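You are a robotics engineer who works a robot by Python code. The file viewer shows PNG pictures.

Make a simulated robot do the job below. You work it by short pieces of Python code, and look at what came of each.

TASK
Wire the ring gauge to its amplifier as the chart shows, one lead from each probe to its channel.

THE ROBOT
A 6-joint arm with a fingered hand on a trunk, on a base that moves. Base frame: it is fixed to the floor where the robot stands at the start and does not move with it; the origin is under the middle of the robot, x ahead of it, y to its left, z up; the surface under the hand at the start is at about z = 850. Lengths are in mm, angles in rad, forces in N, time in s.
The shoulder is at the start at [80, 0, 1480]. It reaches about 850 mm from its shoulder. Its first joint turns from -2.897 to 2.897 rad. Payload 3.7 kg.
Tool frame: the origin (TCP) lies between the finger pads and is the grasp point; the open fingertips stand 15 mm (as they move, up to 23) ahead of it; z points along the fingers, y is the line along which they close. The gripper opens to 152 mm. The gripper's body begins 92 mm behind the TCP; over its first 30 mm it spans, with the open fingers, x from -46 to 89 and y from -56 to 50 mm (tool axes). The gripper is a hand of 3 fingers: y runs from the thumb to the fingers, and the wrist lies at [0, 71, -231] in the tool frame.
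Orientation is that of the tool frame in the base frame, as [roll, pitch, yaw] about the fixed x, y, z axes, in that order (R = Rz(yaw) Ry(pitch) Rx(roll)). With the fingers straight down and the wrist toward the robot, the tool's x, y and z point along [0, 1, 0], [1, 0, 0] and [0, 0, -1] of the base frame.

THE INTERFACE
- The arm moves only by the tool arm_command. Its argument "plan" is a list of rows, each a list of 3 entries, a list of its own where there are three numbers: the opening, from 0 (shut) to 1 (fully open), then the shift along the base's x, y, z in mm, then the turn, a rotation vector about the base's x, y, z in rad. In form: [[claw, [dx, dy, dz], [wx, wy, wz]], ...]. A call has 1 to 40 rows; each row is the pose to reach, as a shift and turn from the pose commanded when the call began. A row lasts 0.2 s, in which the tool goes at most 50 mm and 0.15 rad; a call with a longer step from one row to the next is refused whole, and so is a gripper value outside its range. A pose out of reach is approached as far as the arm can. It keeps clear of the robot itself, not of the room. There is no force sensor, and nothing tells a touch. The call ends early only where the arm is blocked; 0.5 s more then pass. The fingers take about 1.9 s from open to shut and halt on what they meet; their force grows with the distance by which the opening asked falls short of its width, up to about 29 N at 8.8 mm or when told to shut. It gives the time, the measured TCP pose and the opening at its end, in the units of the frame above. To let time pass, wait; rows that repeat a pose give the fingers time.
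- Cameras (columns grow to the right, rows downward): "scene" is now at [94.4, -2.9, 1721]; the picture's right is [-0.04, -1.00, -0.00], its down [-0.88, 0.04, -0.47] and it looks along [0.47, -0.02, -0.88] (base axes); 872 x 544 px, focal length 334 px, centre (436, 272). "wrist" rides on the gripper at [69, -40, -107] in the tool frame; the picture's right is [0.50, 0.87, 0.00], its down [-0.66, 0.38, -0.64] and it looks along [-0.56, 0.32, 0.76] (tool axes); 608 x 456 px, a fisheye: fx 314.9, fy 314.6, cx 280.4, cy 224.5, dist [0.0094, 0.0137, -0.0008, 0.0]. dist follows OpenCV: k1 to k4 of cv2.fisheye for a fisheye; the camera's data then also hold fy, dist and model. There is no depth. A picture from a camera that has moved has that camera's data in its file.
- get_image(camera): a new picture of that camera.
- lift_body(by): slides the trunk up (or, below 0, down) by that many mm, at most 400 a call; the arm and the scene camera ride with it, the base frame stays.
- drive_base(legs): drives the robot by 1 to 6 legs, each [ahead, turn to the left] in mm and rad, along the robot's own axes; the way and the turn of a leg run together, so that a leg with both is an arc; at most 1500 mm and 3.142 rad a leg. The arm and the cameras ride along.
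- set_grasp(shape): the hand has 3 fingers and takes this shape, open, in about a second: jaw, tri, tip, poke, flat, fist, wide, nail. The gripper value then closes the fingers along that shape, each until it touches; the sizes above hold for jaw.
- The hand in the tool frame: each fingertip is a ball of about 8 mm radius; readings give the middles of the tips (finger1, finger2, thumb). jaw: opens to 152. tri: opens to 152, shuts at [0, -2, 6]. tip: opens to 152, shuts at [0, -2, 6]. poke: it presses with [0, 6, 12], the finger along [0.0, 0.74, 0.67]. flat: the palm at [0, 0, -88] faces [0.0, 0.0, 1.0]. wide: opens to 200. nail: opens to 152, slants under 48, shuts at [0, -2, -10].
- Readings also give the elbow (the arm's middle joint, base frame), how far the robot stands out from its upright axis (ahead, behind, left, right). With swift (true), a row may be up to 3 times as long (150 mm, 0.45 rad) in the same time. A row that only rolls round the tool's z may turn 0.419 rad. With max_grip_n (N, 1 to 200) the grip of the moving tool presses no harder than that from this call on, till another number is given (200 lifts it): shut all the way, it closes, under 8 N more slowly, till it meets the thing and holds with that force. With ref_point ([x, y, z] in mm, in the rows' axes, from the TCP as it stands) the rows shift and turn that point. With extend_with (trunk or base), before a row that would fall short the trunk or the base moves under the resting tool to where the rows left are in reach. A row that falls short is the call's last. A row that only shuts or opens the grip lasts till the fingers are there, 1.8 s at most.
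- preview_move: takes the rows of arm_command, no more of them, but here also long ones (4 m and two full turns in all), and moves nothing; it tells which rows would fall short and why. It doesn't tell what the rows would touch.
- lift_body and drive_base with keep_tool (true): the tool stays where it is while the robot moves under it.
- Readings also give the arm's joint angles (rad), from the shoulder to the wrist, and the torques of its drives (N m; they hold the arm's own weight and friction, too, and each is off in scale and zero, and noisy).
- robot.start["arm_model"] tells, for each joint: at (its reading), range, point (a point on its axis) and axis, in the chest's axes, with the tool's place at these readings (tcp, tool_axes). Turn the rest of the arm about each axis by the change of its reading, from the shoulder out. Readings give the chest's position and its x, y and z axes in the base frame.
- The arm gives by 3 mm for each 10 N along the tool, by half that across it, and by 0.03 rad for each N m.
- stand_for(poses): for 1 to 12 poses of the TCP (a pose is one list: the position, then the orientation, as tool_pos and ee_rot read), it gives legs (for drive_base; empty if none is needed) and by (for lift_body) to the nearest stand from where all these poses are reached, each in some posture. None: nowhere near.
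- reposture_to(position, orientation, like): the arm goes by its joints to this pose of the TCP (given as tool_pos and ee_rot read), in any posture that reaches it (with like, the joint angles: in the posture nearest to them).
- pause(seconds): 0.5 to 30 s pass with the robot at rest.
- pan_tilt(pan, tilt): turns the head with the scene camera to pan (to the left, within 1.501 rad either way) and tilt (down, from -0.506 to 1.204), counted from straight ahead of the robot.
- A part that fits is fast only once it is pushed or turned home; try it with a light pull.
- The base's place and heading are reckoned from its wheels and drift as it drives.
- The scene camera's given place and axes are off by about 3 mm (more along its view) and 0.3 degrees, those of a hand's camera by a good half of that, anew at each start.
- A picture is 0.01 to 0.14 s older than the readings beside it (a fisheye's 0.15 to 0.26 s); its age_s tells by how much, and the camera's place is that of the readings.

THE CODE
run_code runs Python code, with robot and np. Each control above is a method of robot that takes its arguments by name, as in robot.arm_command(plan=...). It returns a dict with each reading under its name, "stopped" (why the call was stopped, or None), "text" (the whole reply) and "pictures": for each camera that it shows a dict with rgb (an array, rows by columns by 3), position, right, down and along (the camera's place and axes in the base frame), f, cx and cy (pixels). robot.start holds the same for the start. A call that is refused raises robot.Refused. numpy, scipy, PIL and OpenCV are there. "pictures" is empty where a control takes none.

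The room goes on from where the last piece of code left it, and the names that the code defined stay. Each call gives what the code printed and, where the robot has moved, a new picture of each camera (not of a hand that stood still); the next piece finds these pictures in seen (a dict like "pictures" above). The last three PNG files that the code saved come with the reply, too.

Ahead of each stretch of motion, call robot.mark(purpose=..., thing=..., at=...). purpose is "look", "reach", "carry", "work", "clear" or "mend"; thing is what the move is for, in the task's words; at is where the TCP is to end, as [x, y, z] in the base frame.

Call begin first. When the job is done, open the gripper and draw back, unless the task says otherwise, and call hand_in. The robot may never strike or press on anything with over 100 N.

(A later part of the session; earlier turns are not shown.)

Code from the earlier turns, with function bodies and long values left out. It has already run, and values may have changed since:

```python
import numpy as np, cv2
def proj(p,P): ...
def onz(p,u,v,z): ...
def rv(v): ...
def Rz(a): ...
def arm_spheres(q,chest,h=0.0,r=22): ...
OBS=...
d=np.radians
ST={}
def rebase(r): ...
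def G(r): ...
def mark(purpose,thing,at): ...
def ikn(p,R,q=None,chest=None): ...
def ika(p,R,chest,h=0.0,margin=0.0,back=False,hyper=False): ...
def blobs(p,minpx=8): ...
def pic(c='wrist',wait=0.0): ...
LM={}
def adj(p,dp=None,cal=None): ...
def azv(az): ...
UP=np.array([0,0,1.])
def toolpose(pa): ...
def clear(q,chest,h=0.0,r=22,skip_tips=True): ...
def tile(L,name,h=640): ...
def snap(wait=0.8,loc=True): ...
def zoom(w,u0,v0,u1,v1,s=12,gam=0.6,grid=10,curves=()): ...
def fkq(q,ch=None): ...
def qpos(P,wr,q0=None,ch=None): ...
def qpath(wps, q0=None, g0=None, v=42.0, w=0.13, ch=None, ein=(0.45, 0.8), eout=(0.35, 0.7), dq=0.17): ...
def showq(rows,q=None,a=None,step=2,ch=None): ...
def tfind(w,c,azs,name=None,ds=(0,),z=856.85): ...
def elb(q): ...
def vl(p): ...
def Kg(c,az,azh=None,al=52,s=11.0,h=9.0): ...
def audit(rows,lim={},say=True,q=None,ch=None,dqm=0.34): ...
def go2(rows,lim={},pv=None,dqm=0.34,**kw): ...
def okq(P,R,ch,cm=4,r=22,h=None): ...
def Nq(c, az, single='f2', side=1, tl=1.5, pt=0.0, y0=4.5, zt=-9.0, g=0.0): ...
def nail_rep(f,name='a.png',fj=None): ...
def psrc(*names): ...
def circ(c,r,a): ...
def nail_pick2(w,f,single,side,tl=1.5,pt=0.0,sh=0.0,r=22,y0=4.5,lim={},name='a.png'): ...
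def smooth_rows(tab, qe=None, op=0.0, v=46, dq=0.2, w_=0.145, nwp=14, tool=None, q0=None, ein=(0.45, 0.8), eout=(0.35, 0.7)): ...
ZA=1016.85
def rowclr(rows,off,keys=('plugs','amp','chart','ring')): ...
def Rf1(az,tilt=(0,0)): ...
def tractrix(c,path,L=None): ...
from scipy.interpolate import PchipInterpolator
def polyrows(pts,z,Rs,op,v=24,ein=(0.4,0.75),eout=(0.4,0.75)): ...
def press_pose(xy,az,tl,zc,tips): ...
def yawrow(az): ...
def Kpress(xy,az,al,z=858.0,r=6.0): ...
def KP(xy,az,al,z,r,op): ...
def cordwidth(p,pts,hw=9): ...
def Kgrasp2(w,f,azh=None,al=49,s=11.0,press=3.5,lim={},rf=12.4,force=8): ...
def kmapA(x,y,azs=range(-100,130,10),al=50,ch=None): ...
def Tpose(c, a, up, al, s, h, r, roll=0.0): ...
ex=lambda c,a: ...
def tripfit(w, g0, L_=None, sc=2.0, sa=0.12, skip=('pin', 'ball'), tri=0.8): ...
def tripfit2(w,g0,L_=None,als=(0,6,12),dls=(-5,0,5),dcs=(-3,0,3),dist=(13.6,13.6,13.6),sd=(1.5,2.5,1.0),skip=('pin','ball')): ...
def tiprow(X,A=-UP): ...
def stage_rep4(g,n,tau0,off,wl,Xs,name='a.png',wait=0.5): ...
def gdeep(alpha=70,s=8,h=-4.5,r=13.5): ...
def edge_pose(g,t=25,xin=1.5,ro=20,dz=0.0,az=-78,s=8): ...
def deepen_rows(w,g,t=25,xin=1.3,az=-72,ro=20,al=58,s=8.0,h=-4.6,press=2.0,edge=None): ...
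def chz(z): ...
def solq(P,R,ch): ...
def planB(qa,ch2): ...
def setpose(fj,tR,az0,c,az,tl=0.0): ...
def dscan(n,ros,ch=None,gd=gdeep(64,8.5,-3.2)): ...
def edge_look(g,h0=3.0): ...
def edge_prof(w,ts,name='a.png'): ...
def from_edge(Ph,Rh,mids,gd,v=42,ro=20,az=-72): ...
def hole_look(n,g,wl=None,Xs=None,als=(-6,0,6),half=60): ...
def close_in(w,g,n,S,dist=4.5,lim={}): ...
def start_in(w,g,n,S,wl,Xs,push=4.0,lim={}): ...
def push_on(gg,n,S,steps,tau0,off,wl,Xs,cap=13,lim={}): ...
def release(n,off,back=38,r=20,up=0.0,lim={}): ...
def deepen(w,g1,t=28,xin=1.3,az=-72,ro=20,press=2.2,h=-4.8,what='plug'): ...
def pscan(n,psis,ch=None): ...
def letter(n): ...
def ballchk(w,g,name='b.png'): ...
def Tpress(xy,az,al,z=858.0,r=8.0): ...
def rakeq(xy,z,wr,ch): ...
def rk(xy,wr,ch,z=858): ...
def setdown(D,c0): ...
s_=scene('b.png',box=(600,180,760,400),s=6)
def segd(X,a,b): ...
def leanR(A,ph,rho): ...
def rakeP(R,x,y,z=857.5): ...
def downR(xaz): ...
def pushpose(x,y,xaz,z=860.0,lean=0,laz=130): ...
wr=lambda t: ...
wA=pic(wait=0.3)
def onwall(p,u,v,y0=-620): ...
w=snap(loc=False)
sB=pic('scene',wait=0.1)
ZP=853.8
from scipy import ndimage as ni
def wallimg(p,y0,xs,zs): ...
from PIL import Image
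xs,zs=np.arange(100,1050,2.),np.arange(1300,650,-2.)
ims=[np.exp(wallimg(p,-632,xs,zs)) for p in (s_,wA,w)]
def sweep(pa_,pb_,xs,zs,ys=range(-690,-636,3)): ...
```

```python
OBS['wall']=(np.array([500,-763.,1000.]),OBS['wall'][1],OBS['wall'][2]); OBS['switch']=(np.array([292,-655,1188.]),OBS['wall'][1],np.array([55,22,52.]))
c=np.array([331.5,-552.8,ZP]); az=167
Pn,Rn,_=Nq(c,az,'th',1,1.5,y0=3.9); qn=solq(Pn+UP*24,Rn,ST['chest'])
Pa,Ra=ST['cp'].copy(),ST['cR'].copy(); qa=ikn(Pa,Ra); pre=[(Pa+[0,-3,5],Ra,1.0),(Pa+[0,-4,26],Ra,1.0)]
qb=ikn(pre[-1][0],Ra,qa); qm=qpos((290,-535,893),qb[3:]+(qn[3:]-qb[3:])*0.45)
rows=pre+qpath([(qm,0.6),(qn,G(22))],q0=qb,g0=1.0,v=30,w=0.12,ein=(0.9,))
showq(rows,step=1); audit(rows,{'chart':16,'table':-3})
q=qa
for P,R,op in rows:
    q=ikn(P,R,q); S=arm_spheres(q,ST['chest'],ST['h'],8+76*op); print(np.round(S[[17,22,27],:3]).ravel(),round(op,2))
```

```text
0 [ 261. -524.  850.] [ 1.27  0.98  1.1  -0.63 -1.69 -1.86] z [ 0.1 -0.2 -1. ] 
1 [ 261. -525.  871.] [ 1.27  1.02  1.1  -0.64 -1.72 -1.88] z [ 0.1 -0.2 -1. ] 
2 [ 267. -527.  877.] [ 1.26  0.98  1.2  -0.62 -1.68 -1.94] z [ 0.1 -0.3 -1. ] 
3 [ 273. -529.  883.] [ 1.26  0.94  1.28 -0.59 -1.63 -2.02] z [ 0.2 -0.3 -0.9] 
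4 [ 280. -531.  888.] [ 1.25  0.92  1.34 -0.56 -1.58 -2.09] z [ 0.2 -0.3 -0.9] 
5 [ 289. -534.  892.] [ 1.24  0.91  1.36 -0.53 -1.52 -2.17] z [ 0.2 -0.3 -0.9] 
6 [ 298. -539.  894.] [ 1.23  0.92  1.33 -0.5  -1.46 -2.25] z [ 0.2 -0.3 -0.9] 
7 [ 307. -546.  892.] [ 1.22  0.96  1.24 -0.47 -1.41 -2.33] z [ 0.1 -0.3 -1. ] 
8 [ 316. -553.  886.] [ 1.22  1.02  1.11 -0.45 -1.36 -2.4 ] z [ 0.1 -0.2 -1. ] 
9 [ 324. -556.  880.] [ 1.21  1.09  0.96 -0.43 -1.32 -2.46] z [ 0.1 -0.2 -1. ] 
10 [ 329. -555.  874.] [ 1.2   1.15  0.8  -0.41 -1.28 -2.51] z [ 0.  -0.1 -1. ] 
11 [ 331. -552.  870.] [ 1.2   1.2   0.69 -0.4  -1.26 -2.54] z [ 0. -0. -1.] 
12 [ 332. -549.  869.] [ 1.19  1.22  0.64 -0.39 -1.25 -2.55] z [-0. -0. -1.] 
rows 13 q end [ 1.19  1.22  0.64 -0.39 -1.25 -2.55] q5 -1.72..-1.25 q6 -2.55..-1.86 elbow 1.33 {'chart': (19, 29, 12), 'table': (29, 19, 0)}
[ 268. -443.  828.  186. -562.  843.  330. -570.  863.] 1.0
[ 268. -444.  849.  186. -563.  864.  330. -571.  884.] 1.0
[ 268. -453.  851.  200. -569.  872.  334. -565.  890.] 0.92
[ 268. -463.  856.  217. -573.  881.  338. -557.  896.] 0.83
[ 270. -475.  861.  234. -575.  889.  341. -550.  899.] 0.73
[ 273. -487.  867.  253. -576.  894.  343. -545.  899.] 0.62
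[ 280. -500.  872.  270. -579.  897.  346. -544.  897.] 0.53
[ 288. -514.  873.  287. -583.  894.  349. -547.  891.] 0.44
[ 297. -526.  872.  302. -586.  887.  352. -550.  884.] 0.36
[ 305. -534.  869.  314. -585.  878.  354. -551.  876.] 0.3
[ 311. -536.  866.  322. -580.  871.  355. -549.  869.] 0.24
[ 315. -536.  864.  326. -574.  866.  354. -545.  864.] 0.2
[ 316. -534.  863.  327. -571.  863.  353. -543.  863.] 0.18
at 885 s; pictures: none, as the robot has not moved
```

```python
qn=solq(Pn+UP*29,Rn,ST['chest']); qm=qpos((290,-535,898),qb[3:]+(qn[3:]-qb[3:])*0.45)
rows=pre+qpath([(qm,0.55),(qn,G(22))],q0=qb,g0=1.0,v=30,w=0.12,ein=(0.9,))
mark('reach',"last lead's plug",Pn); go2(rows,{'chart':16,'table':-3},max_grip_n=29)
w=snap(loc=False); pa=adj(w); tp,tR=toolpose(pa); o=[(onz(pa,*c_,ZP),a_,c_) for c_,a_ in blobs(pa,25)]; print(o,'cmd-tool',ST['cp']-tp)
L_=[]; c=min(o,key=lambda x:np.linalg.norm(x[0]-c))[0]
for z_ in (851,853.8,856.85):
    cz=onz(pa,*proj(pa,c),z_); f=tfind(w,cz[:2],(159,167,175),L_,ds=(-3,0,3),z=z_); print(f)
tile(L_,'a.png',h=420)
```

```text
rows 13 q end [ 1.19  1.23  0.64 -0.39 -1.26 -2.56] q5 -1.72..-1.26 q6 -2.56..-1.86 elbow 1.33 {'chart': (18, 29, 12), 'table': (29, 19, 0)}
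[(array([ 331.85, -552.43,  853.8 ]), np.int32(1443), array([270.86, 176.4 ]))] cmd-tool [-0.82 -1.22 -0.07]
{'c': array([ 332.34, -551.54,  851.  ]), 'a': array([-0.98,  0.22, -0.  ]), 'n': 61, 'inl': 34.90069691990908, 'rms': 0.66, 'az': 167.47255547733613, 'sd': array([0.1, 0.5])}
{'c': array([ 330.67, -552.02,  853.8 ]), 'a': array([-0.98,  0.22,  0.  ]), 'n': 68, 'inl': 51.94171571712301, 'rms': 0.42, 'az': 167.38148811213148, 'sd': array([0.1, 0.4])}
{'c': array([ 329.05, -552.47,  856.85]), 'a': array([-0.98,  0.22,  0.  ]), 'n': 66, 'inl': 41.5334157897096, 'rms': 0.49, 'az': 167.58345131845851, 'sd': array([0.1, 0.4])}
at 889 s; pictures: scene, wrist, a.png
```

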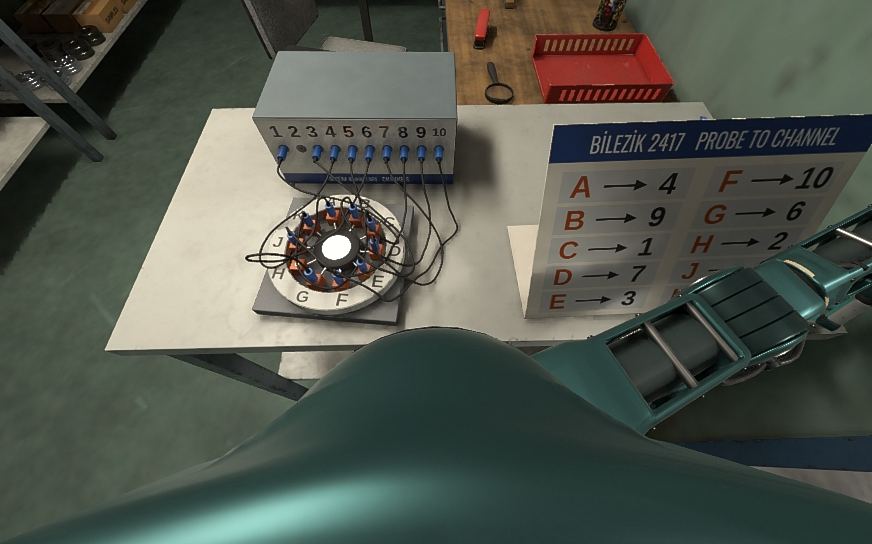

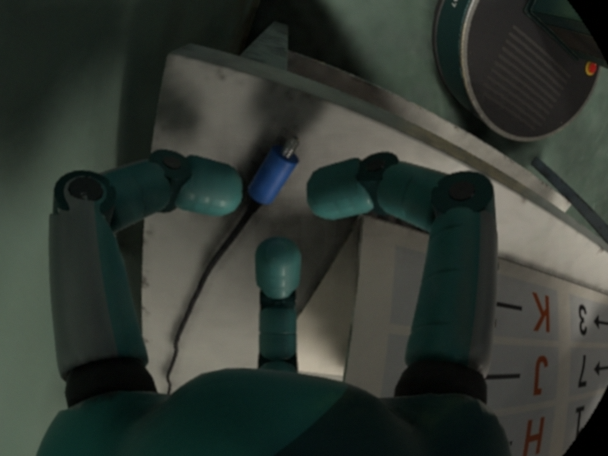

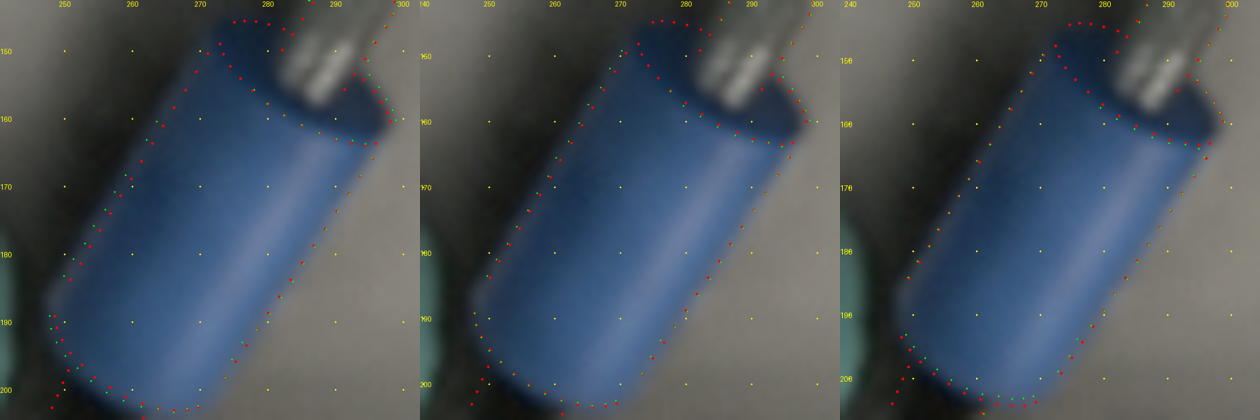

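```python
f=tfind(w,(330.4,-552.1),(167.4,),None,ds=(0,),z=854.2); print(f)
w,fj=nail_pick2(w,f,'th',1,tl=2,r=20.5,y0=3.9,lim={'chart':15,'table':-8})
print(w['tips'])
```

```text
{'c': array([ 330.43, -552.07,  854.2 ]), 'a': array([-0.98,  0.22,  0.  ]), 'n': 68, 'inl': 52.92249700594579, 'rms': 0.39, 'az': 167.43090517036242, 'sd': array([0.1, 0.4])}
rows 4 q end [ 1.2   1.18  0.64 -0.4  -1.2  -2.55] q5 -1.24..-1.20 q6 -2.56..-2.55 elbow 1.60 {'chart': (20, 30, 0), 'table': (23, 29, 2)}
in hand c [-0.52 -4.19 -8.07] a [ 1.    0.04 -0.  ] fingers (along,lat,up) [ 15.27 -10.9    3.57 -14.85 -13.48   4.59   0.18  14.13   3.13] plug at [ 329.83 -553.11  854.2 ] cmd-tool [ 0.19 -0.59 -0.95]
[[ 14.3   7.3 -11.7]
 [-15.9   8.7 -12.6]
 [  0.2 -18.3 -11.2]]
at 890 s; pictures: scene, wrist, a.png
```

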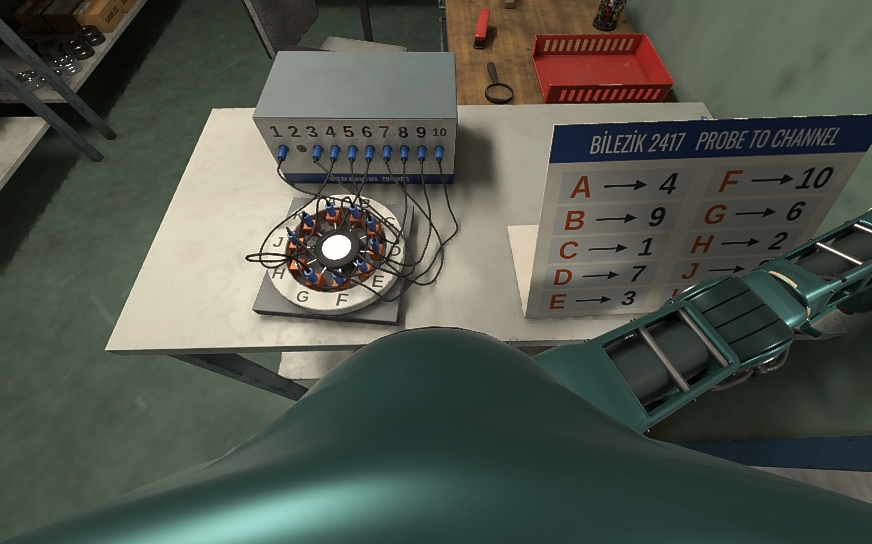

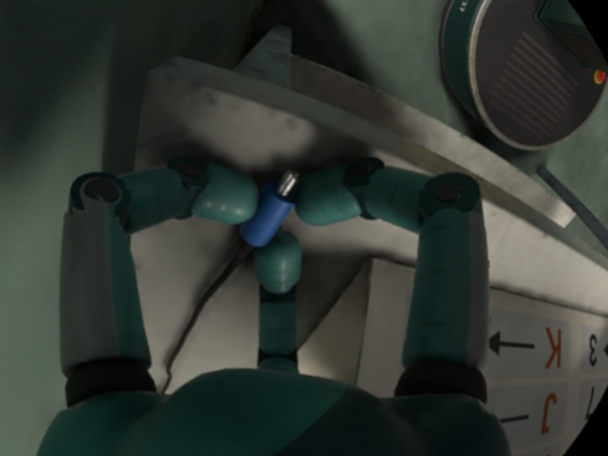

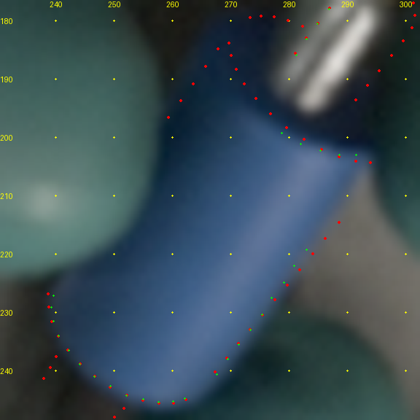

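```python
Pa,Ra=ST['cp'].copy(),ST['cR'].copy(); tR0=toolpose(adj(w))[1]
rows=[(Pa+UP*z_+[0,-0.06*z_,0],Ra,0.0) for z_ in (4,11,19,27,38,52)]
mark('carry',"last lead's plug",np.array([700,130,1010.])); go2(rows,{'chart':15,'table':-8},max_grip_n=5)
w,fj=nail_rep(f,fj=fj); print(w['tips'])
```

```text
rows 6 q end [ 1.2   1.27  0.64 -0.39 -1.28 -2.58] q5 -1.28..-1.21 q6 -2.58..-2.55 elbow 1.61 {'chart': (20, 30, 0), 'table': (27, 29, 0)}
in hand c [ 0.01 -4.83 -7.8 ] a [ 1.   -0.06 -0.03] fingers (along,lat,up) [ 12.73 -13.93   2.57 -15.78 -11.88   3.7    0.47  13.67   1.79] plug at [ 330.36 -556.65  905.6 ] cmd-tool [-0.95 -0.69 -0.59]
[[ 13.5   8.3 -10.7]
 [-15.1   8.  -11.1]
 [ -0.4 -18.5  -9.6]]
at 892 s; pictures: scene, wrist, a.png
```

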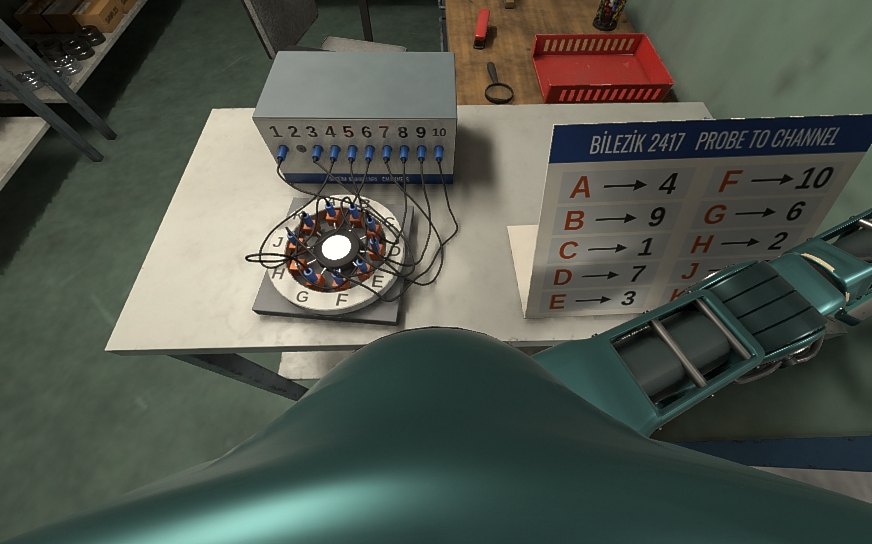

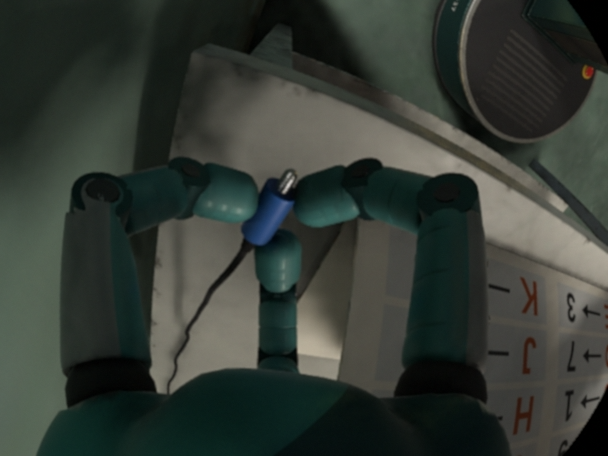

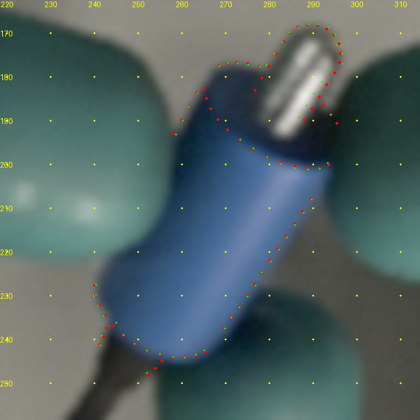

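```python
tp,tR=toolpose(adj(w)); a_w=tR@fj['a']; az0=np.degrees(np.arctan2(a_w[1],a_w[0])); print(az0,a_w)
def trysol(P,R,ch):
    s=[q for q in ika(P,R,ch,ST['h'],margin=0.03) if abs(q[3])<2.3 and elb(q)>0 and q[2]>0.25]; return s[0] if s else None
for cz in (1330,1380,1428):
    ch=chz(cz); print('chest',cz)
    for c_,az_ in (((700,130),32),((690,130),32),((700,130),40),((685,120),40),((690,160),45)):
        P,R=setpose(fj,tR,az0,(*c_,ZA),az_); q=trysol(P,R,ch); q2=trysol(P+UP*48+[-14,0,0],R,ch)
        Pk,Rk=Kg(np.r_[c_,ZA],az_,az_,51); qk=okq(Pk,Rk,ch,cm=-50); ql_=okq(Pk-Rk[:,2]*27+UP*15,Rk,ch,cm=-50)
        print('  ',c_,az_,None if q is None else np.round(q,2),q2 is not None,'| K',None if qk is None else (np.round(qk,2),{k:v for k,v in clear(qk,ch,ST['h']).items() if v[0]<25}),ql_ is not None)
```

```text
170.83186374547697 [-0.99  0.16  0.03]
chest 1330
   (700, 130) 32 None False | K None False
   (690, 130) 32 None False | K None False
   (700, 130) 40 None False | K None False
   (685, 120) 40 None False | K None False
   (690, 160) 45 None False | K None False
chest 1380
   (700, 130) 32 None False | K None False
   (690, 130) 32 [ 0.02  1.13  0.46  0.66 -1.94  1.16] False | K None False
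   (700, 130) 40 None False | K None False
   (685, 120) 40 None False | K None False
   (690, 160) 45 None False | K None False
chest 1428
   (700, 130) 32 None False | K (array([ 0.17,  0.53,  1.37,  0.8 , -1.9 ,  0.29]), {'amp': (1, 22)}) False
   (690, 130) 32 None False | K (array([ 0.17,  0.5 ,  1.42,  0.8 , -1.92,  0.31]), {'amp': (1, 22)}) False
   (700, 130) 40 None False | K None False
   (685, 120) 40 None False | K None False
   (690, 160) 45 None False | K None False
at 892 s; pictures: none, as the robot has not moved
```

```python
for cz in (1380,1428,1465):
    ch=chz(cz); print('chest',cz)
    for c_ in ((680,70),(680,130),(690,200),(705,70),(705,130),(690,270)):
        line=''
        for az_ in range(-100,131,10):
            okN=[tl for tl in (0,-6,6,-12,12) if trysol(*setpose(fj,tR,az0,(*c_,ZA),az_,tl),ch) is not None]
            okK=[sk for sk in (0,-8,8) if okq(*Kg(np.r_[c_,ZA],az_,az_+sk,51),ch,cm=-4) is not None]
            line+=('N' if 0 in okN else 'n' if okN else '.')+('K' if 0 in okK else 'k' if okK else '.')+' '
        print('  ',c_,line)
print(' '*13+' '.join('%-2d'%(a//10) for a in range(-100,131,10)))
```

```text
chest 1380
   (680, 70) NK .K .K NK NK NK NK NK NK NK NK NK .k .. .. .. .. .. .. .. .. .. .. .. 
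   (680, 130) NK .K .K NK NK NK NK NK NK NK NK NK NK nk .. .. .. .. .. .. .. .. .. .. 
   (690, 200) Nk NK .K .K NK NK NK NK NK NK NK NK NK NK nk .. .. .. .. .. .. .. .. .. 
   (705, 70) NK .K .K NK NK NK NK NK NK NK NK NK nK n. .. .. .. .. .. .. .. .. .. n. 
   (705, 130) Nk .K .K NK NK NK NK NK NK NK NK NK NK nk .. .. .. .. .. .. .. .. .. .. 
   (690, 270) N. Nk NK .K .K NK NK NK NK NK NK NK NK nK nK nk .. .. .. .. .. .. .. .. 
chest 1428
   (680, 70) NK .K nK NK NK NK NK NK NK NK NK NK NK nk n. .. .k .. .. .. .. .. .. .. 
   (680, 130) Nk nK .K NK NK NK NK NK NK NK NK NK NK NK nk n. .. .. .. .. .. .. .. .. 
   (690, 200) N. Nk .K .K NK NK NK NK NK NK NK NK NK nK nK nk .. .. .. .. .. .. .. .. 
   (705, 70) NK .K nK NK NK NK NK NK NK NK NK nK nK nK .k .k .. .. .. .. .. .. .. .. 
   (705, 130) Nk nK .K NK NK NK NK NK NK NK NK NK nK nK nK .. .. .. .. .. .. .. .. .. 
   (690, 270) N. N. Nk .K nK NK NK NK NK NK NK NK nK nK .K .K .K .K .k .. .. .. .. .. 
chest 1465
   (680, 70) NK .K nK NK NK NK NK NK NK NK NK NK nK nK nK n. nK .k .. .. .. .. .. n. 
   (680, 130) Nk NK .K NK NK NK NK NK NK NK NK NK NK nK nK nk nk .. .. .. .. .. .. .. 
   (690, 200) N. Nk .K .K NK NK NK NK NK NK NK NK nK nK .K .K .K .k .. .. .. .. .. .. 
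   (705, 70) Nk .K NK NK NK NK NK NK NK NK nK nK .K .K .K .K .k .. .. .. .. .. .. .. 
   (705, 130) N. Nk .K NK NK NK NK NK NK NK NK nK .K .K .K .K .k .. .. .. .. .. .. .. 
   (690, 270) N. N. Nk .K NK NK NK NK NK NK NK nK .K .K .K .K .K .k .. .. .. .. .. .. 
             -10 -9 -8 -7 -6 -5 -4 -3 -2 -1 0  1  2  3  4  5  6  7  8  9  10 11 12 13
at 892 s; pictures: none, as the robot has not moved
```

```python
for cz in (1405,1428):
    ch=chz(cz); print('chest',cz)
    for c_ in ((690,130),(696,130),(696,160)):
        for az_ in (20,26):
            o=[]
            for tl in (0,4,-4):
                q=trysol(*setpose(fj,tR,az0,(*c_,ZA),az_,tl),ch); o.append(None if q is None else np.round(q[[2,4,5]],2))
            Pk,Rk=Kg(np.r_[c_,ZA],az_,az_,51); qk=okq(Pk,Rk,ch,cm=-50); ql_=okq(Pk-Rk[:,2]*15+UP*15,Rk,ch,cm=-50)
            print('  ',c_,az_,o,'| K',None if qk is None else np.round(qk[2:],2),None if ql_ is None else np.round(ql_[4],2))
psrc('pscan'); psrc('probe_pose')
zoom(sB,230,185,420,320,s=7,gam=0.7,grid=20,curves=[(proj(sB,circ(LM['H'],r_,UP)),(0,255,0)) for r_ in (3,8)]).save('a.png')
```

```text
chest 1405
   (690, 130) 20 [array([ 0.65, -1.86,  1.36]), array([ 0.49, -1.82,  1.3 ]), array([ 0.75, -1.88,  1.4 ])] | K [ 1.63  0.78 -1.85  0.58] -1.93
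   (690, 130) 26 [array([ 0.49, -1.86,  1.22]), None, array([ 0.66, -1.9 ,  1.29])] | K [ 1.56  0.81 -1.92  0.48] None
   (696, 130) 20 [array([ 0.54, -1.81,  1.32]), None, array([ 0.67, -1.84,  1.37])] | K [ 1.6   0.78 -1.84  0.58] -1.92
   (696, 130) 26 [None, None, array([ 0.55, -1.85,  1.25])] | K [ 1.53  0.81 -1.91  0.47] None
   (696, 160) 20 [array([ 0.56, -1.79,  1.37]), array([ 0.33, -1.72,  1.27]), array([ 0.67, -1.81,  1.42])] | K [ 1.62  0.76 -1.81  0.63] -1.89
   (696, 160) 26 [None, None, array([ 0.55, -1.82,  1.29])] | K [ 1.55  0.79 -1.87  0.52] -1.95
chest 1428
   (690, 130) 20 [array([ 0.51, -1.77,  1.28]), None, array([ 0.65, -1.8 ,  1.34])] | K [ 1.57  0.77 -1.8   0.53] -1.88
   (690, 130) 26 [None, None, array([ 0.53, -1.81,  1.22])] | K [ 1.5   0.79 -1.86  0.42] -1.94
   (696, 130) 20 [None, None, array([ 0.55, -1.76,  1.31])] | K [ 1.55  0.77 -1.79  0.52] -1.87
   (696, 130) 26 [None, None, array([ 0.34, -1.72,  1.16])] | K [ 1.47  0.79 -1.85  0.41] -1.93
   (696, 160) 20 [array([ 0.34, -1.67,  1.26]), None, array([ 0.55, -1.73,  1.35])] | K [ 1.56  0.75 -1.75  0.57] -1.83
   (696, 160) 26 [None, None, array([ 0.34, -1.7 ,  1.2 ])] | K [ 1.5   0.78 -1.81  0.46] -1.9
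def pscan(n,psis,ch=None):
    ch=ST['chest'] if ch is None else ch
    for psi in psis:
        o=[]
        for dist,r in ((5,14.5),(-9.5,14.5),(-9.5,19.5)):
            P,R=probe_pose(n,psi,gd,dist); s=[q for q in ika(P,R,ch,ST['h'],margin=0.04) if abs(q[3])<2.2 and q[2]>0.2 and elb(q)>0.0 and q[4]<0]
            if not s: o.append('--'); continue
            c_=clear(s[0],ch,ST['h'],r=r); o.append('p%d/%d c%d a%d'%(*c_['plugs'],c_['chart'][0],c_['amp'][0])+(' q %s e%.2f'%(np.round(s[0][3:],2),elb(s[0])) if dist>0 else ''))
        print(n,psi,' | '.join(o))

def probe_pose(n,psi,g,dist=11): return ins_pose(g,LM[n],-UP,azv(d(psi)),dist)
at 892 s; pictures: a.png
```

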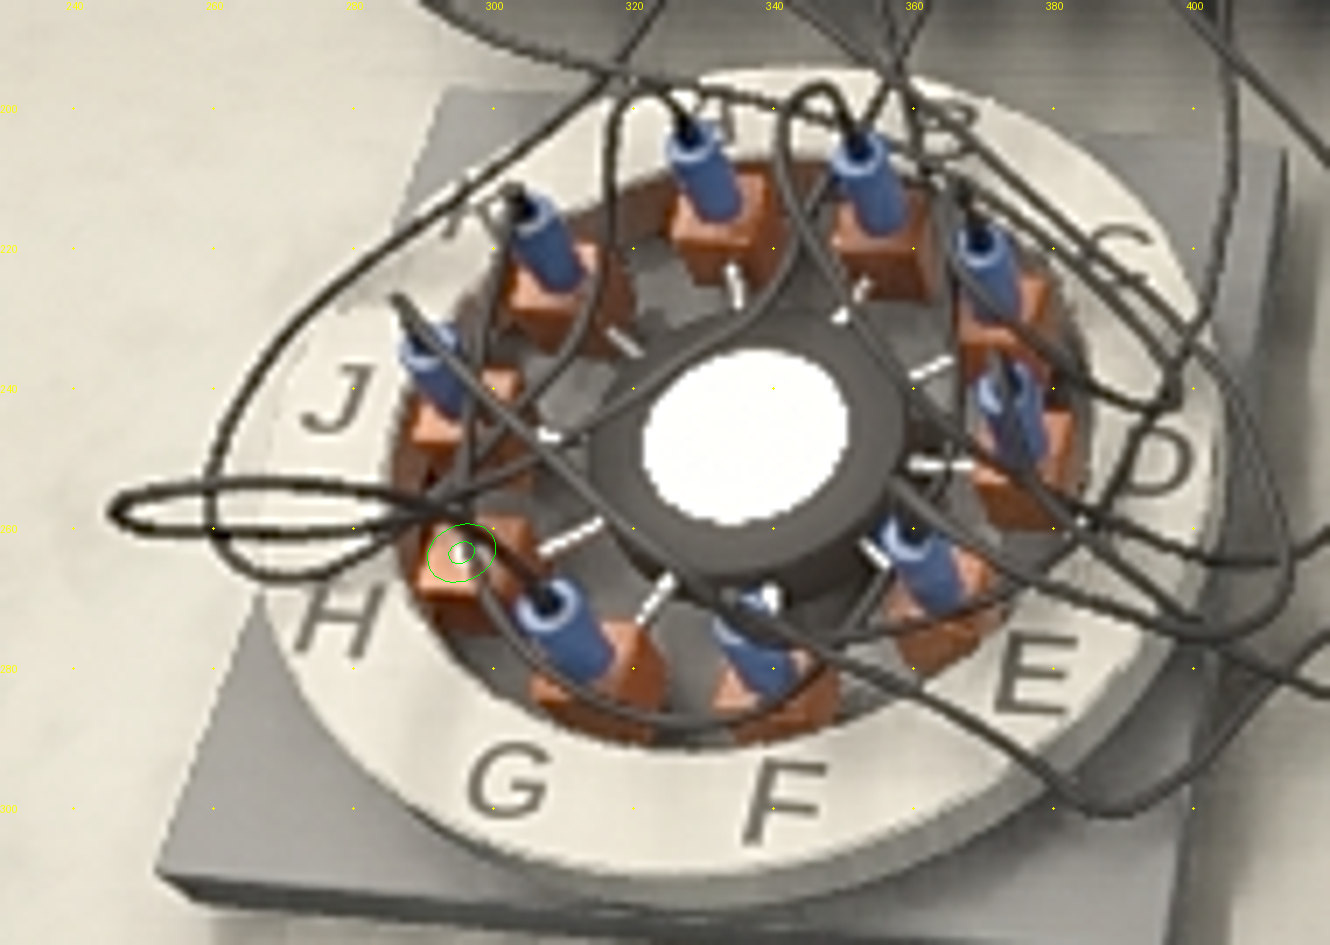

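```python
q0=ikn(ST['cp'],ST['cR']); print(np.round(q0,2))
qe1=qpos((565,-520,1160),(-0.3,-1.05,-2.2))
TAB5=[(0.25,(345,-560,965),-0.38,-1.3,-2.56),(0.5,(395,-565,1050),-0.36,-1.22,-2.48),(0.78,(485,-550,1130),-0.33,-1.1,-2.33)]
rows=smooth_rows(TAB5,qe1,0.0,v=40,nwp=12); showq(rows,a=fj['a'],step=1); 
q=q0
for P,R,op in rows:
    q=ikn(P,R,q); c_=clear(q,ST['chest'],ST['h'],r=30); print({k:c_[k] for k in('chart','wall','switch')},end=' ')
P1,R1=fkq(qe1); print()
for cz in (1138,1200,1270,1340,1415): q=solq(P1,R1,chz(cz)); print(cz,np.round(q,2),clear(q,chz(cz),ST['h'],r=30)['chart'])
```

```text
[ 1.2   1.27  0.65 -0.39 -1.29 -2.58]
0 [ 331. -554.  890.] [ 1.2   1.21  0.73 -0.39 -1.29 -2.58] z [ 0.  -0.1 -1. ] az 170 el 0
1 [ 331. -555.  883.] [ 1.2   1.12  0.89 -0.39 -1.29 -2.58] z [ 0.  -0.1 -1. ] az 170 el -1
2 [ 331. -554.  886.] [ 1.2   1.02  1.09 -0.38 -1.29 -2.58] z [ 0.1 -0.2 -1. ] az 170 el -4
3 [ 333. -556.  918.] [ 1.2   0.98  1.27 -0.38 -1.3  -2.58] z [ 0.1 -0.3 -0.9] az 171 el -7
4 [ 342. -559.  956.] [ 1.19  0.99  1.35 -0.38 -1.3  -2.56] z [ 0.2 -0.4 -0.9] az 172 el -11
5 [ 357. -562.  993.] [ 1.17  1.01  1.4  -0.38 -1.29 -2.54] z [ 0.2 -0.5 -0.9] az 174 el -14
6 [ 378. -564. 1027.] [ 1.15  1.03  1.44 -0.37 -1.25 -2.51] z [ 0.3 -0.5 -0.8] az 176 el -18
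7 [ 402. -565. 1059.] [ 1.13  1.06  1.45 -0.36 -1.21 -2.47] z [ 0.3 -0.6 -0.7] az -179 el -22
8 [ 430. -562. 1088.] [ 1.1   1.08  1.46 -0.35 -1.17 -2.42] z [ 0.4 -0.6 -0.7] az -176 el -26
9 [ 460. -556. 1114.] [ 1.07  1.11  1.45 -0.34 -1.13 -2.37] z [ 0.5 -0.6 -0.6] az -172 el -29
10 [ 493. -548. 1134.] [ 1.03  1.14  1.42 -0.33 -1.09 -2.32] z [ 0.5 -0.6 -0.6] az -168 el -33
11 [ 528. -536. 1150.] [ 0.99  1.17  1.38 -0.31 -1.07 -2.26] z [ 0.6 -0.6 -0.5] az -165 el -36
12 [ 553. -526. 1157.] [ 0.96  1.19  1.36 -0.3  -1.06 -2.22] z [ 0.6 -0.6 -0.5] az -163 el -39
13 [ 565. -520. 1160.] [ 0.95  1.2   1.34 -0.3  -1.05 -2.2 ] z [ 0.7 -0.5 -0.5] az -162 el -40
{'chart': (20, 29), 'wall': (36, 24), 'switch': (92, 16)} {'chart': (18, 29), 'wall': (39, 24), 'switch': (105, 33)} {'chart': (13, 29), 'wall': (44, 24), 'switch': (115, 33)} {'chart': (13, 29), 'wall': (49, 24), 'switch': (110, 33)} {'chart': (20, 29), 'wall': (50, 24), 'switch': (93, 32)} {'chart': (24, 29), 'wall': (52, 24), 'switch': (80, 25)} {'chart': (24, 29), 'wall': (53, 23), 'switch': (55, 24)} {'chart': (19, 29), 'wall': (55, 23), 'switch': (45, 24)} {'chart': (11, 29), 'wall': (60, 23), 'switch': (61, 24)} {'chart': (23, 28), 'wall': (68, 23), 'switch': (85, 24)} {'chart': (21, 18), 'wall': (77, 23), 'switch': (93, 34)} {'chart': (1, 19), 'wall': (90, 23), 'switch': (107, 34)} {'chart': (9, 19), 'wall': (100, 23), 'switch': (122, 34)} {'chart': (18, 19), 'wall': (106, 23), 'switch': (131, 34)} 
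1138 [ 0.95  1.2   1.34 -0.3  -1.05 -2.2 ] (18, 19)
1200 [ 0.95  1.05  1.4  -0.32 -0.97 -2.17] (18, 19)
1270 [ 0.95  0.91  1.4  -0.35 -0.84 -2.11] (18, 19)
1340 [ 0.95  0.8   1.35 -0.42 -0.68 -2.02] (18, 19)
1415 [ 0.95  0.72  1.22 -0.57 -0.5  -1.84] (18, 19)
at 892 s; pictures: none, as the robot has not moved
```

```python
Pa,Ra=ST['cp'].copy(),ST['cR'].copy()
ax=np.cross(-UP,azv(d(-52)))
tab=np.array([[0,*Pa,0],[0.2,335,-562,965,7],[0.45,368,-572,1055,19],[0.7,445,-570,1140,35],[1,560,-535,1190,52]])
F_=PchipInterpolator(tab[:,0],tab[:,1:]); ts=np.cumsum([0.45,0.8,1,1,1,1,1,1,1,1,0.7,0.35]); ts/=ts[-1]
rows=[(F_(t)[:3],rv(ax*d(F_(t)[3]))@Ra,0.0) for t in ts]
q=q0
for P,R,op in rows:
    q=ikn(P,R,q); c_=clear(q,ST['chest'],ST['h'],r=30); print(np.round(P),np.round(q,2),np.round(R@fj['a'],2),{k:c_[k] for k in('chart','wall','switch')})
P1,R1=rows[-1][:2]
for cz in (1138,1200,1270,1340,1415): q=solq(P1,R1,chz(cz)); print(cz,np.round(q,2),clear(q,chz(cz),ST['h'],r=30)['chart'])
```

```text
[ 331. -555.  912.] [ 1.2   1.27  0.69 -0.37 -1.31 -2.6 ] [-0.99  0.16  0.01] {'chart': (22, 29), 'wall': (35, 24), 'switch': (76, 33)}
[ 332. -559.  938.] [ 1.21  1.28  0.77 -0.36 -1.35 -2.61] [-0.99  0.16 -0.02] {'chart': (28, 29), 'wall': (33, 24), 'switch': (63, 33)}
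[ 336. -563.  971.] [ 1.21  1.29  0.85 -0.33 -1.38 -2.61] [-0.99  0.16 -0.07] {'chart': (38, 29), 'wall': (31, 24), 'switch': (51, 32)}
[ 346. -568. 1007.] [ 1.21  1.32  0.89 -0.32 -1.39 -2.6 ] [-0.98  0.15 -0.13] {'chart': (48, 29), 'wall': (29, 24), 'switch': (41, 32)}
[ 361. -572. 1042.] [ 1.19  1.36  0.93 -0.31 -1.39 -2.57] [-0.97  0.14 -0.19] {'chart': (53, 29), 'wall': (30, 24), 'switch': (30, 25)}
[ 382. -572. 1077.] [ 1.17  1.38  0.98 -0.32 -1.38 -2.53] [-0.96  0.12 -0.26] {'chart': (52, 29), 'wall': (34, 24), 'switch': (15, 24)}
[ 412. -571. 1113.] [ 1.13  1.4   1.02 -0.34 -1.35 -2.46] [-0.94  0.1  -0.33] {'chart': (49, 29), 'wall': (41, 24), 'switch': (35, 24)}
[ 446. -570. 1141.] [ 1.08  1.42  1.03 -0.38 -1.29 -2.38] [-0.91  0.06 -0.4 ] {'chart': (53, 28), 'wall': (48, 24), 'switch': (64, 24)}
[ 481. -564. 1162.] [ 1.02  1.41  1.05 -0.44 -1.24 -2.3 ] [-0.89  0.03 -0.46] {'chart': (44, 18), 'wall': (57, 23), 'switch': (81, 34)}
[ 518. -552. 1179.] [ 0.95  1.4   1.07 -0.52 -1.19 -2.21] [-0.86 -0.01 -0.51] {'chart': (39, 18), 'wall': (73, 23), 'switch': (106, 34)}
[ 546. -541. 1187.] [ 0.9   1.39  1.09 -0.59 -1.15 -2.14] [-0.84 -0.03 -0.54] {'chart': (44, 19), 'wall': (86, 23), 'switch': (130, 34)}
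[ 560. -535. 1190.] [ 0.87  1.38  1.09 -0.63 -1.13 -2.1 ] [-0.83 -0.05 -0.56] {'chart': (50, 19), 'wall': (93, 23), 'switch': (143, 34)}
1138 [ 0.87  1.38  1.09 -0.63 -1.13 -2.1 ] (50, 19)
1200 [ 0.87  1.23  1.19 -0.64 -1.09 -2.07] (50, 19)
1270 [ 0.87  1.07  1.24 -0.68 -1.01 -2.  ] (50, 19)
1340 [ 0.87  0.95  1.23 -0.74 -0.91 -1.89] (50, 19)
1415 [ 0.87  0.85  1.14 -0.86 -0.77 -1.71] (50, 19)
at 892 s; pictures: none, as the robot has not moved
```

```python
tab=np.array([[0,*Pa,0],[0.2,334,-556,965,7],[0.45,366,-557,1055,19],[0.7,445,-562,1143,35],[1,560,-535,1190,52]])
F_=PchipInterpolator(tab[:,0],tab[:,1:]); rows=[(F_(t)[:3],rv(ax*d(F_(t)[3]))@Ra,0.0) for t in ts]
q=q0; mn={}
for P,R,op in rows:
    q=ikn(P,R,q); c_=clear(q,ST['chest'],ST['h'],r=30)
    for k in ('chart','wall','switch'): mn[k]=min(mn.get(k,999),c_[k][0])
print(mn); assert mn['switch']>24 and mn['chart']>20
go2(rows,{'chart':20,'switch':24},max_grip_n=5)
w,fj1=nail_rep(f,fj=fj); print(w['tips'])
```

```text
{'chart': 21, 'wall': 36, 'switch': 27}
rows 12 q end [ 0.87  1.38  1.09 -0.63 -1.13 -2.1 ] q5 -1.46..-1.13 q6 -2.63..-2.10 elbow 1.68 {'chart': (23, 29, 0)}
in hand c [ 0.49 -4.78 -8.14] a [ 1.   -0.06 -0.03] fingers (along,lat,up) [ 12.87 -13.     1.32 -16.38 -12.18   3.42   0.01  13.75   1.46] plug at [ 555.93 -531.61 1198.  ] cmd-tool [-1.95 -1.73 -0.9 ]
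[[ 14.1   7.4  -9.9]
 [-15.2   8.4 -11. ]
 [ -0.4 -18.5  -9.6]]
at 896 s; pictures: scene, wrist, a.png
```

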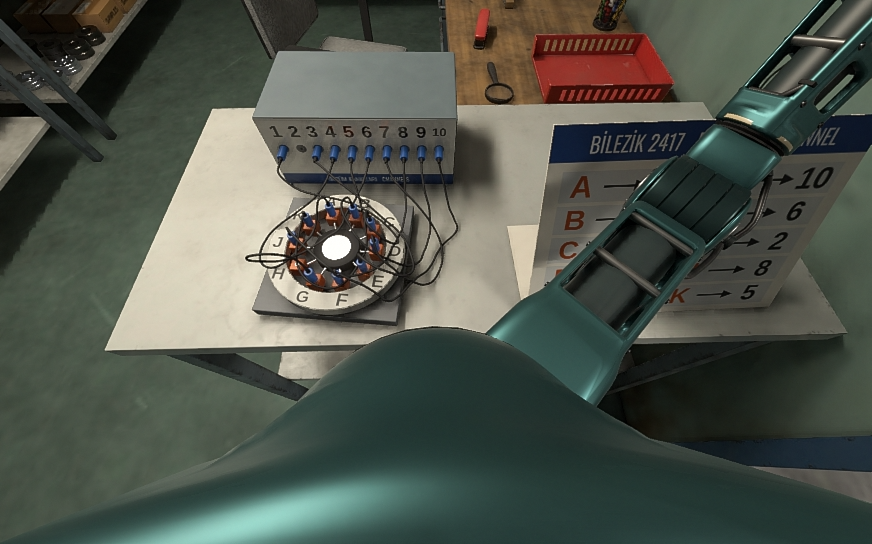

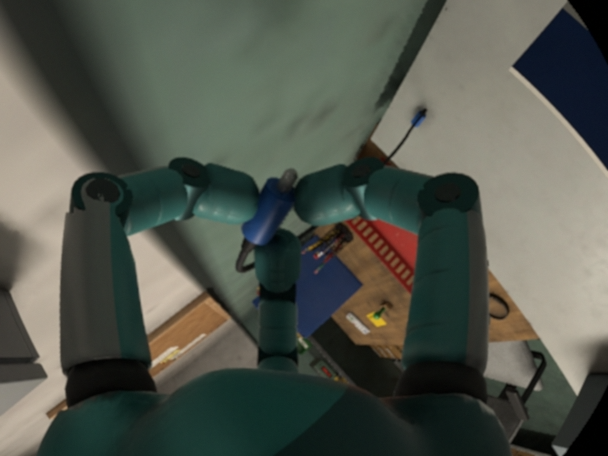

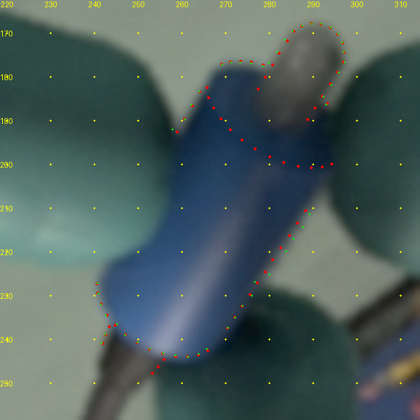

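```python
r=robot.lift_body(by=277,keep_tool=True); rebase(r); print(r['stopped'],r['text'][:200]); print(ST['chest'],ST['cp'],ST['cg'])
w,fj1=nail_rep(f,fj=fj1); s_=pic('scene',wait=0.1)
```

```text
t 900.9 p [562.5, -532.8, 1188.8] e [-2.421, 0.648, -3.123] gap 18.9 tips [[14.3, 8.9, -11.3], [-15.2, 8.4, -11.0], [-0.4, -18.5, -9.6]] 
  q [0.862, 0.855, 0.0, 1.138, -0.873, -0.782, -1.707] tau [0.45, 20.63, -0.57, 6.61, -0.62, 0.87, 0.12] chest [63.5, 84.5, 1414.3] stop None
None clock: 900.9
tool_pos: [562.5, -532.8, 1188.8]
ee_rot: [-2.421, 0.648, -3.123]
finger_gap: 18.9
shape: nail
fingertips: [[14.3, 8.9, -11.3], [-15.2, 8.4, -11.0], [-0.4, -18.5, -9.6]]
joint angles: [0.
[  63.5   84.5 1414.3] [ 562.5 -532.8 1188.8] 0.0
in hand c [ 0.8  -4.89 -8.49] a [ 1.   -0.07 -0.05] fingers (along,lat,up) [ 12.69 -14.65   2.22 -16.7  -12.22   3.3   -0.25  13.66   1.12] plug at [ 556.08 -531.7  1197.54] cmd-tool [-0.06  0.68 -1.57]
at 901 s; pictures: scene, wrist, a.png
```

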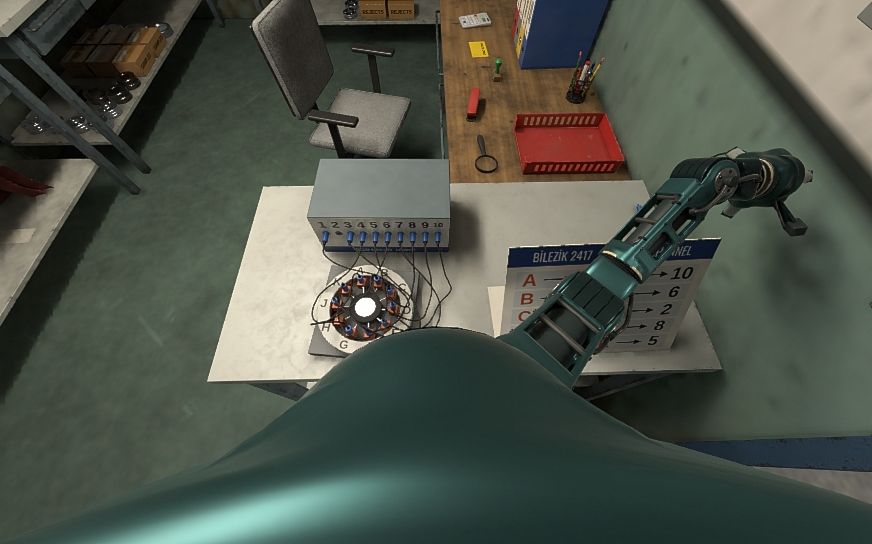

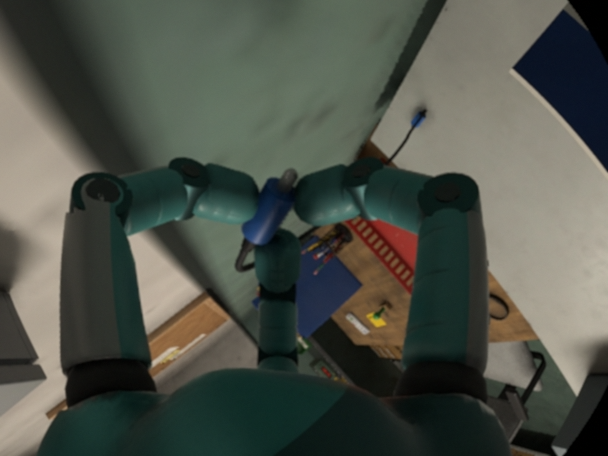

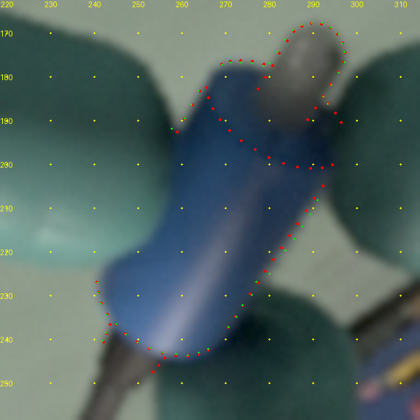

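```python
fj=dict(c=np.array([0.5,-4.8,-8.1]),a=np.array([1,-0.065,-0.035])/np.linalg.norm([1,-0.065,-0.035]))
a_w=tR0@fj['a']; az0=np.degrees(np.arctan2(a_w[1],a_w[0])); print(az0,a_w)
CS=np.array([694,136,ZA]); Ps,Rs=setpose(fj,tR0,az0,CS+UP*14,23,tl=-3); qe=solq(Ps,Rs,ST['chest']); print(np.round(qe,2),np.round(Ps))
TAB6=[(0.14,(592,-440,1185),-0.72,-1.0,-1.55),(0.34,(602,-270,1165),-0.42,-1.45,-1.15),(0.52,(602,-100,1120),-0.1,-1.75,-0.55),(0.68,(604,20,1088),0.15,-1.85,0.1),(0.8,(622,85,1078),0.35,-1.86,0.65),(0.92,(678,140,1055),0.55,-1.83,1.15)]
rows=smooth_rows(TAB6,qe,0.0,nwp=22,v=40); showq(rows,a=fj['a'],step=2); audit(rows,{'amp':-22,'chart':25})
```

```text
170.92813287083803 [-0.99  0.16  0.03]
[ 0.    1.03  0.63  0.66 -1.86  1.34] [ 695.  131. 1023.]
0 [ 570. -517. 1189.] [ 0.84  0.82  1.2  -0.85 -0.81 -1.68] z [ 0.5 -0.6 -0.6] az -177 el -36
2 [ 590. -453. 1186.] [ 0.77  0.68  1.46 -0.74 -0.97 -1.57] z [ 0.6 -0.6 -0.5] az 177 el -49
4 [ 597. -384. 1180.] [ 0.71  0.56  1.7  -0.62 -1.15 -1.44] z [ 0.7 -0.5 -0.5] az 160 el -60
6 [ 601. -316. 1172.] [ 0.66  0.45  1.89 -0.5  -1.34 -1.27] z [ 0.8 -0.4 -0.4] az 131 el -62
8 [ 602. -247. 1161.] [ 0.59  0.35  2.05 -0.38 -1.5  -1.08] z [ 0.9 -0.3 -0.3] az 107 el -55
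10 [ 602. -178. 1143.] [ 0.52  0.25  2.16 -0.25 -1.63 -0.86] z [ 0.9 -0.2 -0.3] az 96 el -42
12 [ 602. -110. 1123.] [ 0.42  0.17  2.23 -0.12 -1.74 -0.59] z [ 0.9 -0.2 -0.3] az 91 el -27
14 [ 602.  -45. 1105.] [ 0.31  0.11  2.26  0.01 -1.81 -0.29] z [ 0.9 -0.1 -0.3] az 88 el -11
16 [ 604.   12. 1090.] [ 0.19  0.09  2.26  0.13 -1.85  0.05] z [ 0.9 -0.1 -0.4] az 84 el 3
18 [ 610.   56. 1083.] [ 0.09  0.11  2.24  0.25 -1.86  0.39] z [ 0.9 -0.1 -0.4] az 76 el 17
20 [ 627.   93. 1076.] [ 0.01  0.19  2.15  0.38 -1.86  0.72] z [ 0.8 -0.1 -0.5] az 66 el 29
22 [ 661.  129. 1065.] [-0.04  0.35  1.94  0.49 -1.84  1.01] z [ 0.7 -0.1 -0.7] az 50 el 34
24 [ 685.  140. 1047.] [-0.04  0.5   1.68  0.59 -1.84  1.22] z [ 0.6 -0.1 -0.8] az 34 el 31
26 [ 695.  133. 1027.] [-0.01  0.64  1.4   0.65 -1.86  1.32] z [ 0.4 -0.  -0.9] az 26 el 22
27 [ 695.  131. 1023.] [ 0.    0.67  1.33  0.66 -1.86  1.34] z [ 0.4 -0.  -0.9] az 24 el 20
rows 28 q end [ 0.    0.67  1.33  0.66 -1.86  1.34] q5 -1.86..-0.81 q6 -1.68..1.34 elbow 0.48 {'amp': (-4, 27, 27), 'chart': (-25, 34, 10)}
Traceback (most recent call last):
  File "code650", line 5, in <module>
    rows=smooth_rows(TAB6,qe,0.0,nwp=22,v=40); showq(rows,a=fj['a'],step=2); audit(rows,{'amp':-22,'chart':25})
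                                                                             ~~~~~^^^^^^^^^^^^^^^^^^^^^^^^^^^^^
  File "code195", line 15, in audit
    if bad: raise RuntimeError('audit: '+'; '.join(bad))
            ^^^^^^^^^^^^^^^^^^^^^^^^^^^^^^^^^^^^^^^^^^^^
RuntimeError: audit: chart (-25, 34, 10)
at 901 s; pictures: none, as the robot has not moved
```

```python
def carrypose(P,az,tmin=0):
    for tilt in range(tmin,60,2):
        rad=np.degrees(np.arctan2(P[1]-84,P[0]-143)); R=rv(np.cross(-UP,azv(d(rad)))*d(tilt))@Rz(d(az-az0))@tR0; q=trysol(np.array(P,float),R,ST['chest'])
        if q is not None and q[4]>-1.9 and q[2]>0.75: return q,tilt
wps=[]
for P,az_,tm in (((590,-440,1195),165,42),((606,-275,1180),142,30),((606,-100,1130),112,22),((606,20,1090),80,18),((628,92,1076),52,14),((680,132,1052),30,6)):
    q,tilt=carrypose(P,az_,tm); print(P,tilt,np.round(q,2)); wps.append((q,0.0))
rows=qpath(wps+[(qe,0.0)],v=40,w=0.14,dq=0.19); showq(rows,a=fj['a'],step=2); audit(rows,{'amp':-22,'chart':25})
```

```text
(590, -440, 1195) 42 [ 0.71  0.84  1.36 -0.8  -1.21 -1.83]
(606, -275, 1180) 32 [ 0.47  0.82  1.59 -0.86 -1.9  -1.62]
Traceback (most recent call last):
  File "code651", line 7, in <module>
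    q,tilt=carrypose(P,az_,tm); print(P,tilt,np.round(q,2)); wps.append((q,0.0))
    ^^^^^^
TypeError: cannot unpack non-iterable NoneType object
at 901 s; pictures: none, as the robot has not moved
```

```python
for P in ((606,-275,1175),(606,-100,1125),(606,20,1088),(628,92,1072),(680,132,1050)):
    print(P)
    for az_ in (150,120,90,70,50,30):
        o=[]
        for tilt in (0,10,20,30,40,50):
            rad=np.degrees(np.arctan2(P[1]-84,P[0]-143)); R=rv(np.cross(-UP,azv(d(rad)))*d(tilt))@Rz(d(az_-az0))@tR0; q=trysol(np.array(P,float),R,ST['chest'])
            o.append('      --       ' if q is None else '%4.1f %4.1f %4.1f|'%(q[2],q[4],q[5]))
        print('  ',az_,' '.join(o))
```

```text
(606, -275, 1175)
   150  0.8 -1.9 -1.8|  1.2 -1.9 -1.8|  1.4 -1.9 -1.8|  1.6 -1.8 -1.7|  1.7 -1.7 -1.6|  1.8 -1.6 -1.5|
   120       --              --              --              --              --         1.8 -1.9 -1.1|
   90       --              --              --              --              --              --       
   70       --              --              --              --              --              --       
   50       --              --              --              --              --              --       
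   30       --              --              --              --              --              --       
(606, -100, 1125)
   150       --              --              --              --         2.0 -2.0 -1.5|  2.1 -1.8 -1.3|
   120       --              --              --              --              --              --       
   90       --              --              --              --              --              --       
   70       --              --              --              --              --              --       
   50       --              --              --              --              --              --       
   30       --              --              --              --              --              --       
(606, 20, 1088)
   150       --              --              --              --              --         2.1 -1.9 -1.1|
   120       --              --              --              --              --              --       
   90       --              --              --              --              --              --       
   70       --              --              --              --              --              --       
   50       --              --              --              --              --              --       
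   30       --              --              --              --              --              --       
(628, 92, 1072)
   150       --              --              --              --              --         2.0 -2.0 -0.9|
   120       --              --              --              --              --              --       
   90       --              --              --              --              --              --       
   70       --              --              --              --              --              --       
   50       --              --              --              --              --              --       
   30       --              --              --              --              --         2.0 -1.9  1.0|
(680, 132, 1050)
   150       --              --              --              --              --         1.8 -1.9 -0.8|
   120       --              --              --              --              --              --       
   90       --              --              --              --              --              --       
   70       --              --              --              --              --              --       
   50       --              --              --              --              --         1.8 -1.9  0.7|
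   30       --              --              --         1.6 -1.9  1.2|  1.7 -1.8  1.1|  1.8 -1.7  1.0|
at 901 s; pictures: none, as the robot has not moved
```

```python
def tq(P,az_,tilt,rad=None):
    rad=np.degrees(np.arctan2(P[1]-84,P[0]-143)) if rad is None else rad; R=rv(np.cross(-UP,azv(d(rad)))*d(tilt))@Rz(d(az_-az0))@tR0; return trysol(np.array(P,float),R,ST['chest'])
for P in ((695,133,1030),(690,135,1045)):
  for az_ in (23,15,8):
    o=[]
    for tilt in (0,5,10,15,20,30,40):
        q=tq(P,az_,tilt); o.append('      --       ' if q is None else '%4.2f %4.2f %4.1f|'%(q[2],q[4],q[5]))
    print(P,az_,' '.join(o))
```

```text
(695, 133, 1030) 23 0.56 -1.86  1.3| 0.84 -1.91  1.4| 1.02 -1.92  1.4| 1.17 -1.91  1.4| 1.29 -1.88  1.3| 1.48 -1.80  1.2| 1.61 -1.69  1.1|
(695, 133, 1030) 15 0.72 -1.84  1.5| 0.94 -1.86  1.5| 1.10 -1.86  1.5| 1.23 -1.84  1.5| 1.34 -1.81  1.4| 1.51 -1.72  1.4| 1.63 -1.60  1.2|
(695, 133, 1030) 8 0.84 -1.81  1.6| 1.02 -1.81  1.6| 1.17 -1.80  1.6| 1.29 -1.78  1.6| 1.39 -1.74  1.5| 1.54 -1.65  1.4| 1.65 -1.52  1.3|
(690, 135, 1045) 23 0.70 -1.94  1.4| 0.93 -1.97  1.4| 1.10 -1.97  1.4| 1.23 -1.95  1.4| 1.35 -1.93  1.4| 1.53 -1.84  1.3| 1.66 -1.73  1.2|
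(690, 135, 1045) 15 0.83 -1.90  1.5| 1.02 -1.91  1.6| 1.17 -1.90  1.5| 1.29 -1.88  1.5| 1.40 -1.85  1.5| 1.57 -1.76  1.4| 1.68 -1.64  1.3|
(690, 135, 1045) 8 0.93 -1.86  1.7| 1.10 -1.86  1.7| 1.23 -1.84  1.7| 1.35 -1.82  1.6| 1.44 -1.78  1.6| 1.60 -1.69  1.5| 1.70 -1.56  1.4|
at 901 s; pictures: none, as the robot has not moved
```

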